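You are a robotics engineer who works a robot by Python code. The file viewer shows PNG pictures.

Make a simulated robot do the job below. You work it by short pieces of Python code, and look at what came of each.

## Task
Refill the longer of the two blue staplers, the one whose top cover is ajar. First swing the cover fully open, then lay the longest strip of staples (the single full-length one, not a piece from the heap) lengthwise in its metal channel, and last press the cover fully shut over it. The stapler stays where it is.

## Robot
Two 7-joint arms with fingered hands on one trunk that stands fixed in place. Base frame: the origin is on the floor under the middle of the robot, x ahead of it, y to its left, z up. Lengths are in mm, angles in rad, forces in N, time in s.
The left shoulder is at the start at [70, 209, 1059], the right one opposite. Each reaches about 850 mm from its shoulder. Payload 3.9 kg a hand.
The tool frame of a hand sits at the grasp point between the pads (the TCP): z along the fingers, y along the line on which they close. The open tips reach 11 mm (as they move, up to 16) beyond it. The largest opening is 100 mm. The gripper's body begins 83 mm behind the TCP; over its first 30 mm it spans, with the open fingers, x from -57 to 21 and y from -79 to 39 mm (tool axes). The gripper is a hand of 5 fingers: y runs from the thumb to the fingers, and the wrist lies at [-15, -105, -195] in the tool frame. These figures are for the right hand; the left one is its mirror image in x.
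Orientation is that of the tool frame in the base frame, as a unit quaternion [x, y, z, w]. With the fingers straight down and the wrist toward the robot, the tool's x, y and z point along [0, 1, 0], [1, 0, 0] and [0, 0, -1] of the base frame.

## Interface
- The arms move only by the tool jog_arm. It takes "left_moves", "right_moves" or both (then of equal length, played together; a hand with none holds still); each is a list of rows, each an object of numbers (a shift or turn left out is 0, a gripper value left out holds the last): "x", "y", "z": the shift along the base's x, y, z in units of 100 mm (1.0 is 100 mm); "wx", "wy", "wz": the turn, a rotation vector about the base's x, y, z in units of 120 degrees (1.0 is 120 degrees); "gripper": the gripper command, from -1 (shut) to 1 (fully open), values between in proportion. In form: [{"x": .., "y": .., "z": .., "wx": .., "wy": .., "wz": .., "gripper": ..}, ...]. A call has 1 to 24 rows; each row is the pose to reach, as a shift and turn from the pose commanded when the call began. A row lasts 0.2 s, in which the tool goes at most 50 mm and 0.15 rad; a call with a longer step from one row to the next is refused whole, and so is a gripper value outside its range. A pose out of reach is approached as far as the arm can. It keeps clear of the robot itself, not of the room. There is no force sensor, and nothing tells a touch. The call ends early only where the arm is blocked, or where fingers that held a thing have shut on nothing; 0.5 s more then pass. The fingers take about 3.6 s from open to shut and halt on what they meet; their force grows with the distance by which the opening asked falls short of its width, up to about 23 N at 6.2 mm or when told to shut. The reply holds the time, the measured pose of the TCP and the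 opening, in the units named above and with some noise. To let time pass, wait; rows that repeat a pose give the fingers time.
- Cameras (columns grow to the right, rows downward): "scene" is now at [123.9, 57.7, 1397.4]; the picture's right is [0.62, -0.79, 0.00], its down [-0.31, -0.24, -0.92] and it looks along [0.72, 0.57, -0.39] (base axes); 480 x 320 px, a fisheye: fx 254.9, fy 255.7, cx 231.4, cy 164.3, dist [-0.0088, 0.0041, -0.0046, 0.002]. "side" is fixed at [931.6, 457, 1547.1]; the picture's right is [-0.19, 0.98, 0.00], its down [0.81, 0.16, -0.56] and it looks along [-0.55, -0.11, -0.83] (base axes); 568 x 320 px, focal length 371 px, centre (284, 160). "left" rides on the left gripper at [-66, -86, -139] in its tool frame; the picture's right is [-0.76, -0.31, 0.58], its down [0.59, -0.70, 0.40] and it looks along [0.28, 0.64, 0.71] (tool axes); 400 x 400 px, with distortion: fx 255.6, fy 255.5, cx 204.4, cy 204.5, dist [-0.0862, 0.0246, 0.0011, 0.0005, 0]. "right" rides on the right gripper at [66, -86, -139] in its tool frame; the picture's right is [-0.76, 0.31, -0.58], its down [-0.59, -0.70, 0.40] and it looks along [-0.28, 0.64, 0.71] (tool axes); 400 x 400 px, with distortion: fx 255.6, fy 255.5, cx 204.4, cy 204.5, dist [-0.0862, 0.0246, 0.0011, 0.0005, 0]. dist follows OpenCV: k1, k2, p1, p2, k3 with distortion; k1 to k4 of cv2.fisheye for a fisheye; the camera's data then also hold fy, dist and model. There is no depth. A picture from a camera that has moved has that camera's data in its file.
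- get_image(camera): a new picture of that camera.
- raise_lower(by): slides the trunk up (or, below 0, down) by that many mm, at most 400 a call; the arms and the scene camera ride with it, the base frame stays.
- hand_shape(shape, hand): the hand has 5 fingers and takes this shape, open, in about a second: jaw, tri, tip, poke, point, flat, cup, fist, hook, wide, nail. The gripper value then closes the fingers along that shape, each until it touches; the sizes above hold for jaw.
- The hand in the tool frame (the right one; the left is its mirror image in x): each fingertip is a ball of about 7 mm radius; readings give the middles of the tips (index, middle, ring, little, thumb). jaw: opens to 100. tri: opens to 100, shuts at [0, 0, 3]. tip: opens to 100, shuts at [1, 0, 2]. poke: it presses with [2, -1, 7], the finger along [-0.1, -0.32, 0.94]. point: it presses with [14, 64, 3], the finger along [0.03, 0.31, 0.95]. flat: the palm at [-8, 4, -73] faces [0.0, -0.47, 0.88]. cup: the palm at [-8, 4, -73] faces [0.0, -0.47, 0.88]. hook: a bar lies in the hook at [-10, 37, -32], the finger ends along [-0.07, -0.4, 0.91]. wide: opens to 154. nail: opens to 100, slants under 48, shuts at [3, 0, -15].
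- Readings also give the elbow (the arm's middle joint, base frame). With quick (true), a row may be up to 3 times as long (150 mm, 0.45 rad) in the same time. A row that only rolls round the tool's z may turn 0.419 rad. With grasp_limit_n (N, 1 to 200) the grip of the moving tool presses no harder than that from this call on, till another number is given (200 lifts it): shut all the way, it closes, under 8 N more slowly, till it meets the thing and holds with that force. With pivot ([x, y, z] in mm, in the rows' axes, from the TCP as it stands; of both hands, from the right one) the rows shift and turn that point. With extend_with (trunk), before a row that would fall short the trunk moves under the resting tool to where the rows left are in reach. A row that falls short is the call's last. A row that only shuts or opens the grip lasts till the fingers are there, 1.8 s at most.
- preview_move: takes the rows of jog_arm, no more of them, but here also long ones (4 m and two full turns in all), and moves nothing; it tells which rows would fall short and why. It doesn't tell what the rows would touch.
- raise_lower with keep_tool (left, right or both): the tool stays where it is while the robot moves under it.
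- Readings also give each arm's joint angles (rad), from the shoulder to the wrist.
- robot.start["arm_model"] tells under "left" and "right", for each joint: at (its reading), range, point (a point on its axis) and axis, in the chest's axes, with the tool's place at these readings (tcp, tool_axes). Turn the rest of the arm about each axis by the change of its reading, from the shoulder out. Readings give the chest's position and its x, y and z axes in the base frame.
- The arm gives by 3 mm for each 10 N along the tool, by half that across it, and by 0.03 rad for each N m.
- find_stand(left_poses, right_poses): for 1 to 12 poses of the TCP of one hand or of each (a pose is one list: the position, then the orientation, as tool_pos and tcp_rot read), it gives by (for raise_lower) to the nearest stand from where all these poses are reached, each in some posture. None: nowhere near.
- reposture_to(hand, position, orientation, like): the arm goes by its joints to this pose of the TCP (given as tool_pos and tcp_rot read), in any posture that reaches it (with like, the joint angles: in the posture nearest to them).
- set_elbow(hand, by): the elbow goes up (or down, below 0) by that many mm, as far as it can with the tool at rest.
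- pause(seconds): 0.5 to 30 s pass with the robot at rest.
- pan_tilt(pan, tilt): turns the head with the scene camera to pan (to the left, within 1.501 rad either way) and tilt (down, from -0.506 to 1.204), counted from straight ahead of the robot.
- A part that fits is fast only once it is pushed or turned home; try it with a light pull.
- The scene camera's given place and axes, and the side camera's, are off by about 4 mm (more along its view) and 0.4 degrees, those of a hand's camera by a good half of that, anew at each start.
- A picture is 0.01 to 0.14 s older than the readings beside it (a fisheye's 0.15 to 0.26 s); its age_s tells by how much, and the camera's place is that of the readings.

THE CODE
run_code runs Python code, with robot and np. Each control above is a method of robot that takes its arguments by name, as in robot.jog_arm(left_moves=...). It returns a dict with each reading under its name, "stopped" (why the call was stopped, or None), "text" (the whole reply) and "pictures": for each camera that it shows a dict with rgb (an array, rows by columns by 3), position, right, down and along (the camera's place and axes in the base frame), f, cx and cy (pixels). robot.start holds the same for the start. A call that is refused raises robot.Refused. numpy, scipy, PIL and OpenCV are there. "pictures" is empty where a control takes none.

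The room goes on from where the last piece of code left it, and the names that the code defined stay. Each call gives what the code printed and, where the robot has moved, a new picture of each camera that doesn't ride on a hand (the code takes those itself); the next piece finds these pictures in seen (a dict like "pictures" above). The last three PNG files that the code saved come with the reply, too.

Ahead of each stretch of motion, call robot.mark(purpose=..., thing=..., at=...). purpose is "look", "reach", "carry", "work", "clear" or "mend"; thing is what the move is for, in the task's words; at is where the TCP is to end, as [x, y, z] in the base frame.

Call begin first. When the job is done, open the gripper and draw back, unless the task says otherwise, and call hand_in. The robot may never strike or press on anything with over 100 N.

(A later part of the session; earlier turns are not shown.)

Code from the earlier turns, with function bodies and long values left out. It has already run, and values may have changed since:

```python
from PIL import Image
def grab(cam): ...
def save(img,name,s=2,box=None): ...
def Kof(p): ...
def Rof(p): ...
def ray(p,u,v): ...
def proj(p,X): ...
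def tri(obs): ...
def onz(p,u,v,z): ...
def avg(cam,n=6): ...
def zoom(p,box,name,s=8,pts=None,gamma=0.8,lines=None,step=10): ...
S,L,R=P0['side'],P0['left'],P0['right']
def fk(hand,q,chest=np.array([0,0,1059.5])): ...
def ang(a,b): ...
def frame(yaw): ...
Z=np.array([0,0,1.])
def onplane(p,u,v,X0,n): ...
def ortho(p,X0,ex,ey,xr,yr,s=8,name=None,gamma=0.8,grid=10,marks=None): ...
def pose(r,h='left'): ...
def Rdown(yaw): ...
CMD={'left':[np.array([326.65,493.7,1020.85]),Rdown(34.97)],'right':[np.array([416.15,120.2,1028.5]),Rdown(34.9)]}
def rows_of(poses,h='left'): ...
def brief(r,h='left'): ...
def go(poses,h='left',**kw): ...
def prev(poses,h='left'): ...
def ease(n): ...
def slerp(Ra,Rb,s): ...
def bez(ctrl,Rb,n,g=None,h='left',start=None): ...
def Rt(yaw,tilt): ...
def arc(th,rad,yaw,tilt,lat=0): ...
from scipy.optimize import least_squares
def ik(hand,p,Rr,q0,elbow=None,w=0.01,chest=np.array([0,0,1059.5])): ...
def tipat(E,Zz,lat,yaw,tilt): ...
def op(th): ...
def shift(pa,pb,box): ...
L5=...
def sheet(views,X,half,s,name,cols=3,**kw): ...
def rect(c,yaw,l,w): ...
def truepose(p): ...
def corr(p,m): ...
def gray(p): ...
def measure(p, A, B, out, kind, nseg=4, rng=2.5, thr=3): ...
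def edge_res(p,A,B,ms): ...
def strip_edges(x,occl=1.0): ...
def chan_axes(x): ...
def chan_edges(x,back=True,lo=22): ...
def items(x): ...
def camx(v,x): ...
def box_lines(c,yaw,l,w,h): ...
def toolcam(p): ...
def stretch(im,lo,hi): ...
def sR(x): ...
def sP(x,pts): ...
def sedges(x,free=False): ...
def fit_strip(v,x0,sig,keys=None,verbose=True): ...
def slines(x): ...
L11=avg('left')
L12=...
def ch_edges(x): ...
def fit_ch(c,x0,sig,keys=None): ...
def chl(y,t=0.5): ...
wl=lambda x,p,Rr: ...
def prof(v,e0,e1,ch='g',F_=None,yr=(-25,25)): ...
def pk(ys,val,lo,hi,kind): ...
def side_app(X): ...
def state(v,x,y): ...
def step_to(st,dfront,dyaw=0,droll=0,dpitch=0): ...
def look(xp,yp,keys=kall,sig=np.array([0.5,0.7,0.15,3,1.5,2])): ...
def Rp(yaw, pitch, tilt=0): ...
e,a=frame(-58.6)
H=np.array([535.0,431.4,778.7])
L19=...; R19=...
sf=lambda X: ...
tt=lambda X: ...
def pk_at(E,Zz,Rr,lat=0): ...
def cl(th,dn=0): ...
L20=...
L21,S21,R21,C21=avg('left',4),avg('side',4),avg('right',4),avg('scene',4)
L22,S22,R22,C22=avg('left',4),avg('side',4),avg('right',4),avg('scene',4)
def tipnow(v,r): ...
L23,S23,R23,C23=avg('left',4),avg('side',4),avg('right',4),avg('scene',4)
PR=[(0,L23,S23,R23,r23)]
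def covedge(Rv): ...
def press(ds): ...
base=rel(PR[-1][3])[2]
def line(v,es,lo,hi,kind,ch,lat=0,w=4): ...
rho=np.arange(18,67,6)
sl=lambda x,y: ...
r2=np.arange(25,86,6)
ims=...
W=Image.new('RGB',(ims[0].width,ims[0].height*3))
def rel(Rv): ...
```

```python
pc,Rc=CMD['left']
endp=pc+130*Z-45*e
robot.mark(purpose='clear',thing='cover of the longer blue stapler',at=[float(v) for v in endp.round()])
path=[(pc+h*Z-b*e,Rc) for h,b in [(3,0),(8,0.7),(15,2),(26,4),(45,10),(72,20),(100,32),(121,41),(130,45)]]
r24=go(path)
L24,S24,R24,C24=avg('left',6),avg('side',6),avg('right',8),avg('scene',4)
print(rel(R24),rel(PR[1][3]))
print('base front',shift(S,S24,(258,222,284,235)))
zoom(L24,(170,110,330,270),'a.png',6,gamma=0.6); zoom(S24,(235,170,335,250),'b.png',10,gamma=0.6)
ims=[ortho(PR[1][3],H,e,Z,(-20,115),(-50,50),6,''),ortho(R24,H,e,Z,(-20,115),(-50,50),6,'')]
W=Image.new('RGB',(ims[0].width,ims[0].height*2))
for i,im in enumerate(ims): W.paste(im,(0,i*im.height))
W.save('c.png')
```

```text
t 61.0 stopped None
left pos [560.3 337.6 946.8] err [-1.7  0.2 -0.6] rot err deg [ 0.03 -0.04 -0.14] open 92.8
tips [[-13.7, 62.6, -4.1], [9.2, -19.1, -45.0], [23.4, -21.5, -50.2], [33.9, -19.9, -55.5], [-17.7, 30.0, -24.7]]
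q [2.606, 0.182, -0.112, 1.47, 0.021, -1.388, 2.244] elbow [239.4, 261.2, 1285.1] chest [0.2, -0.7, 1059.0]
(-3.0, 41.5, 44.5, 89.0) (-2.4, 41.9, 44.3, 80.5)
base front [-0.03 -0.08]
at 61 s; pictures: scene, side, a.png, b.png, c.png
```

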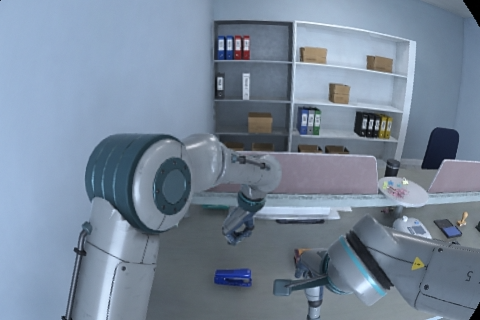

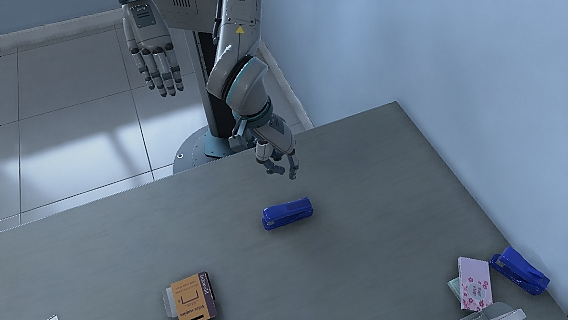

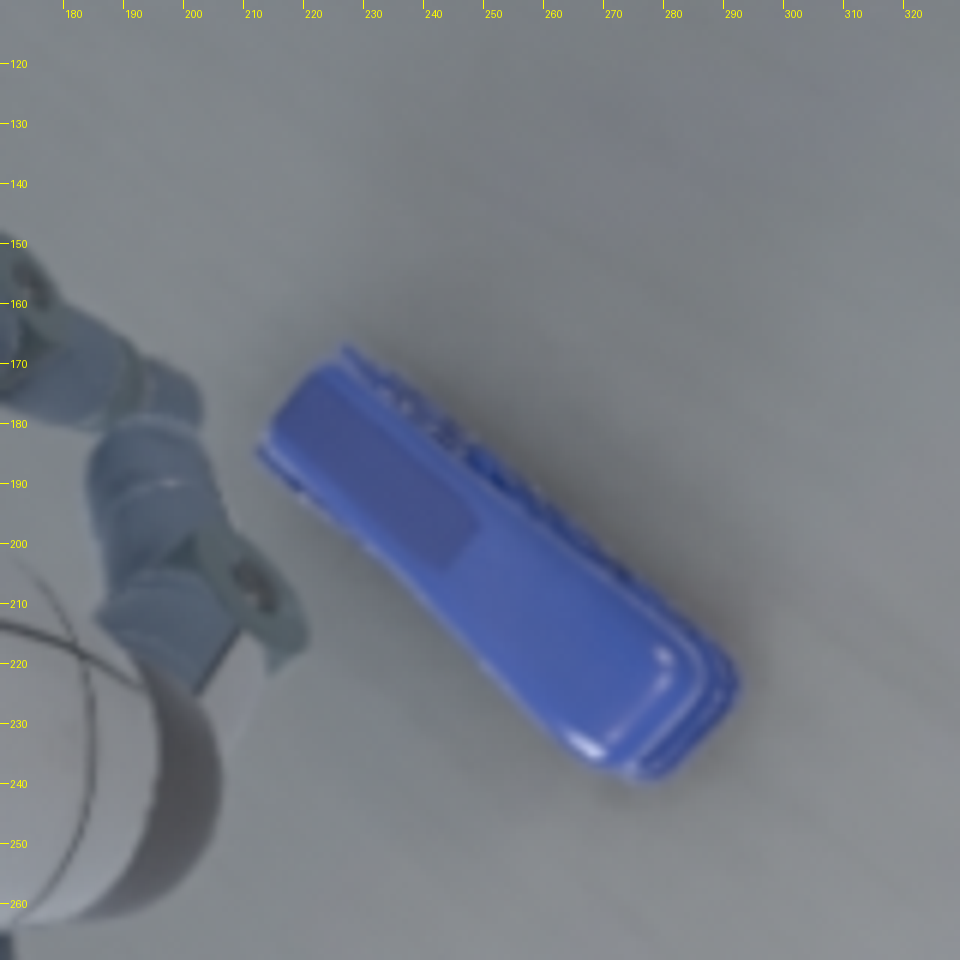

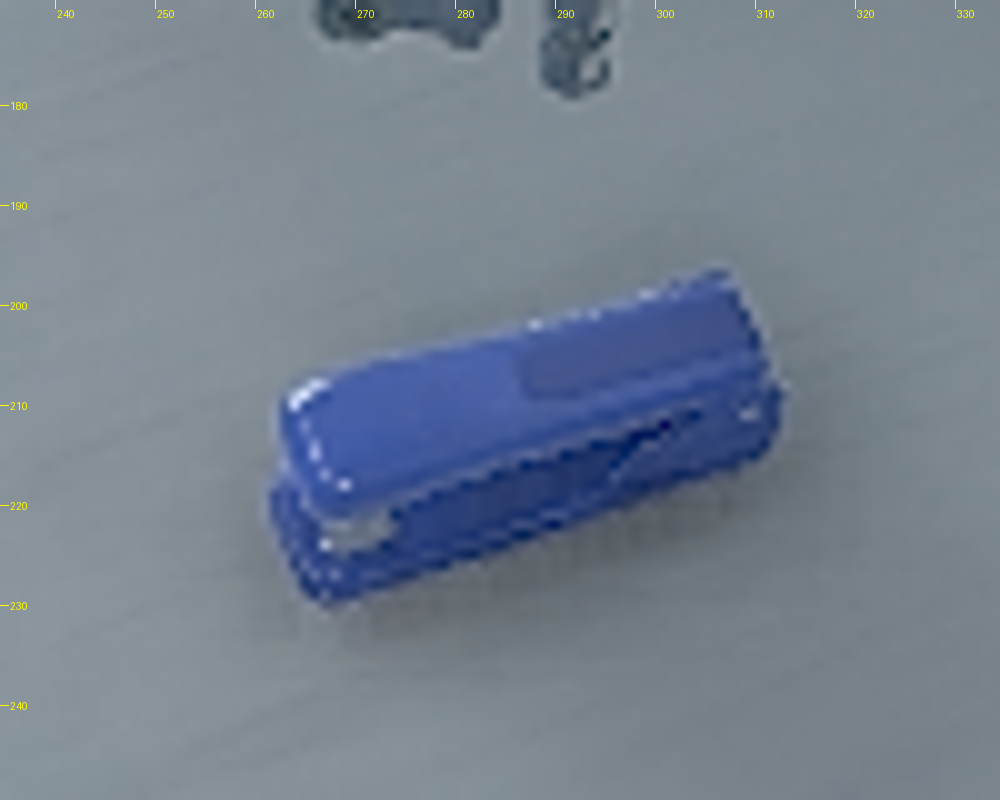

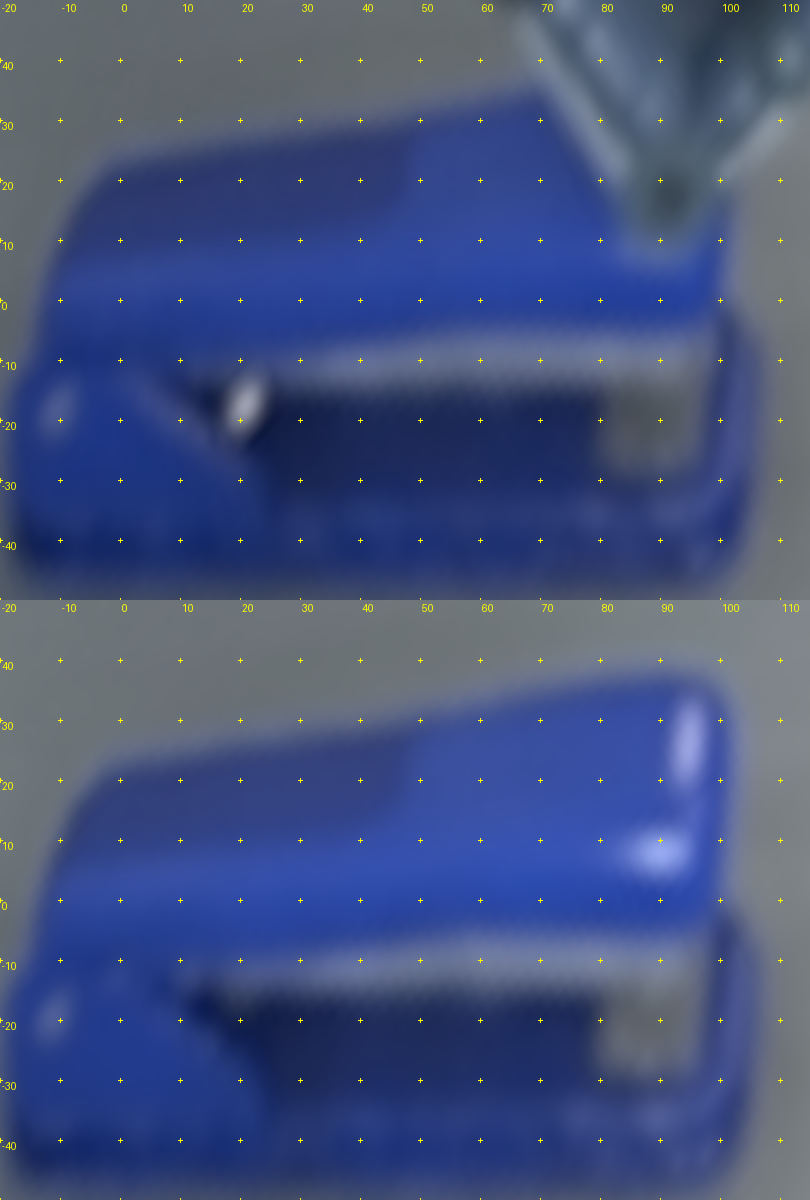

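```python
ro=np.arange(28,101,3); rs_=np.arange(10,95,2)
for ch in 'nb':
    lo=-line(R19,-ro,-32,-15,'rise',ch,w=2); up=line(R24,rs_,18,45,'fall',ch,w=2)
    def f(x):
        t=np.radians(x[0]); X=ro*np.cos(t)-lo*np.sin(t)+x[1]; Y=ro*np.sin(t)+lo*np.cos(t)+x[2]
        return Y-np.interp(X,rs_,up)
    s=least_squares(f,[8,-7,0],loss='soft_l1',f_scale=0.3); print(ch,s.x.round(2),np.std(s.fun).round(2))
r2=np.arange(22,91,4)
pl=[sl(r2,line(R19,-r2,-10,10,'rise','r',w=2)),sl(r2,line(R19,-r2,5,24,'fall','r',w=2))]
cb=[sl(r2[3:-3],line(R19,r2[3:-3],-22,-6,'rise','r',w=2)),sl(r2[5:-3],line(R24,r2[5:-3],-22,-6,'rise','r',w=2))]
print('plate',pl,'channel',cb)
print('side cover shift vs first stop',shift(PR[1][2],S24,(277,199,300,213)))
d=np.abs(np.asarray(S24['rgb'])/S24['rgb'][240:300,330:430].mean()-np.asarray(S['rgb'])/S['rgb'][240:300,330:430].mean()).mean(2)
save(np.clip(d*400,0,255),'a.png',2)
```

```text
n [ 7.86 -5.84 -1.3 ] 0.47
b [ 6.54 -8.25  0.53] 0.27
plate [7.66, 6.24] channel [-0.25, 0.48]
side cover shift vs first stop [-0.07  0.1 ]
at 61 s; pictures: a.png
```

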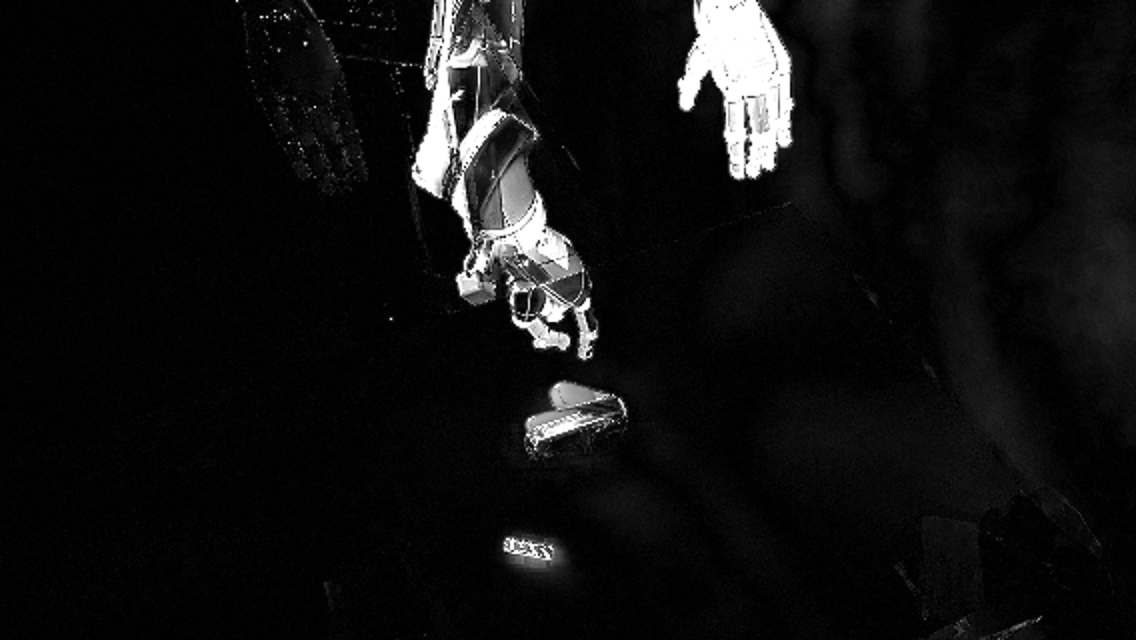

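```python
Xh=onz(S,53,317,753); print(Xh)
for nm,v in [('L5',L5),('L11',L11),('L12',L12),('L19',L19),('L20',L20),('L21',L21),('L22',L22),('L23',L23),('L24',L24),('R',R24),('C',C24)]:
    print(nm,proj(v,Xh).round(),round(float((Xh-v['position'])@v['along']/np.linalg.norm(Xh-v['position'])),2))
zoom(S24,(25,295,85,320),'a.png',16)
save(L24['rgb'],'b.png',2)
```

```text
[866.5 -28.8 753. ]
L5 [[ 581. -192.]] 0.44
L11 [[1195. -709.]] 0.33
L12 [[ 23835. -16482.]] 0.18
L19 [[38886370. 32012190.]] 0.04
L20 [[499. 339.]] 0.59
L21 [[466. 311.]] 0.64
L22 [[648. 462.]] 0.46
L23 [[29290. 20915.]] 0.17
L24 [[2381. 1691.]] 0.29
R [[286. 268.]] 0.93
C [[379. 272.]] 0.75
at 61 s; pictures: a.png, b.png
```

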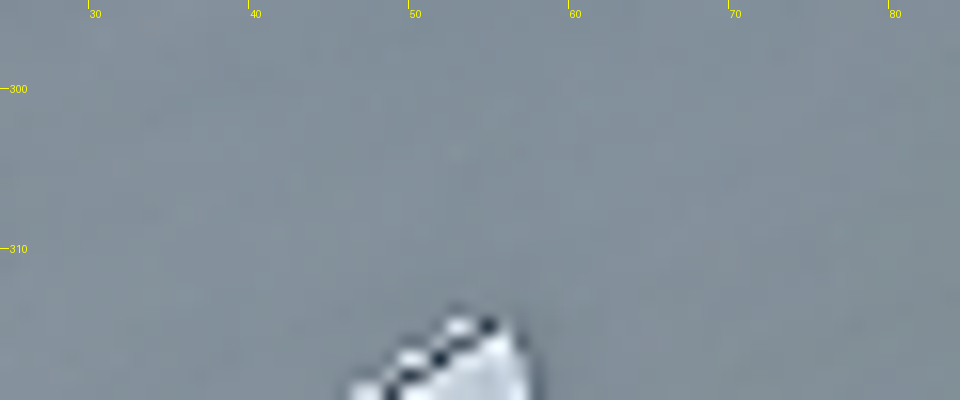

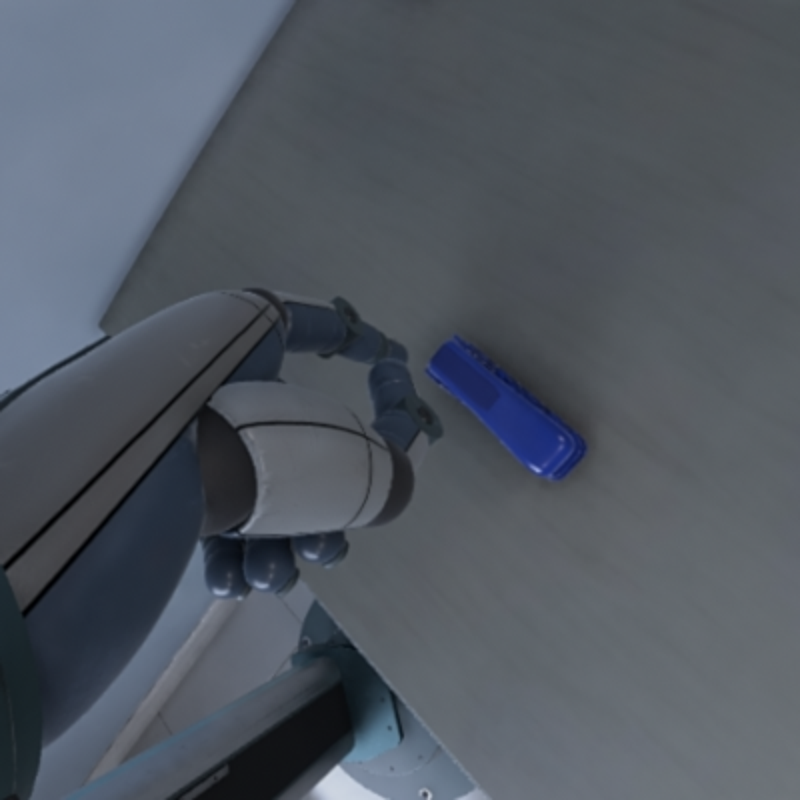

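Request:
hand_in()

```text
Handed in.
```

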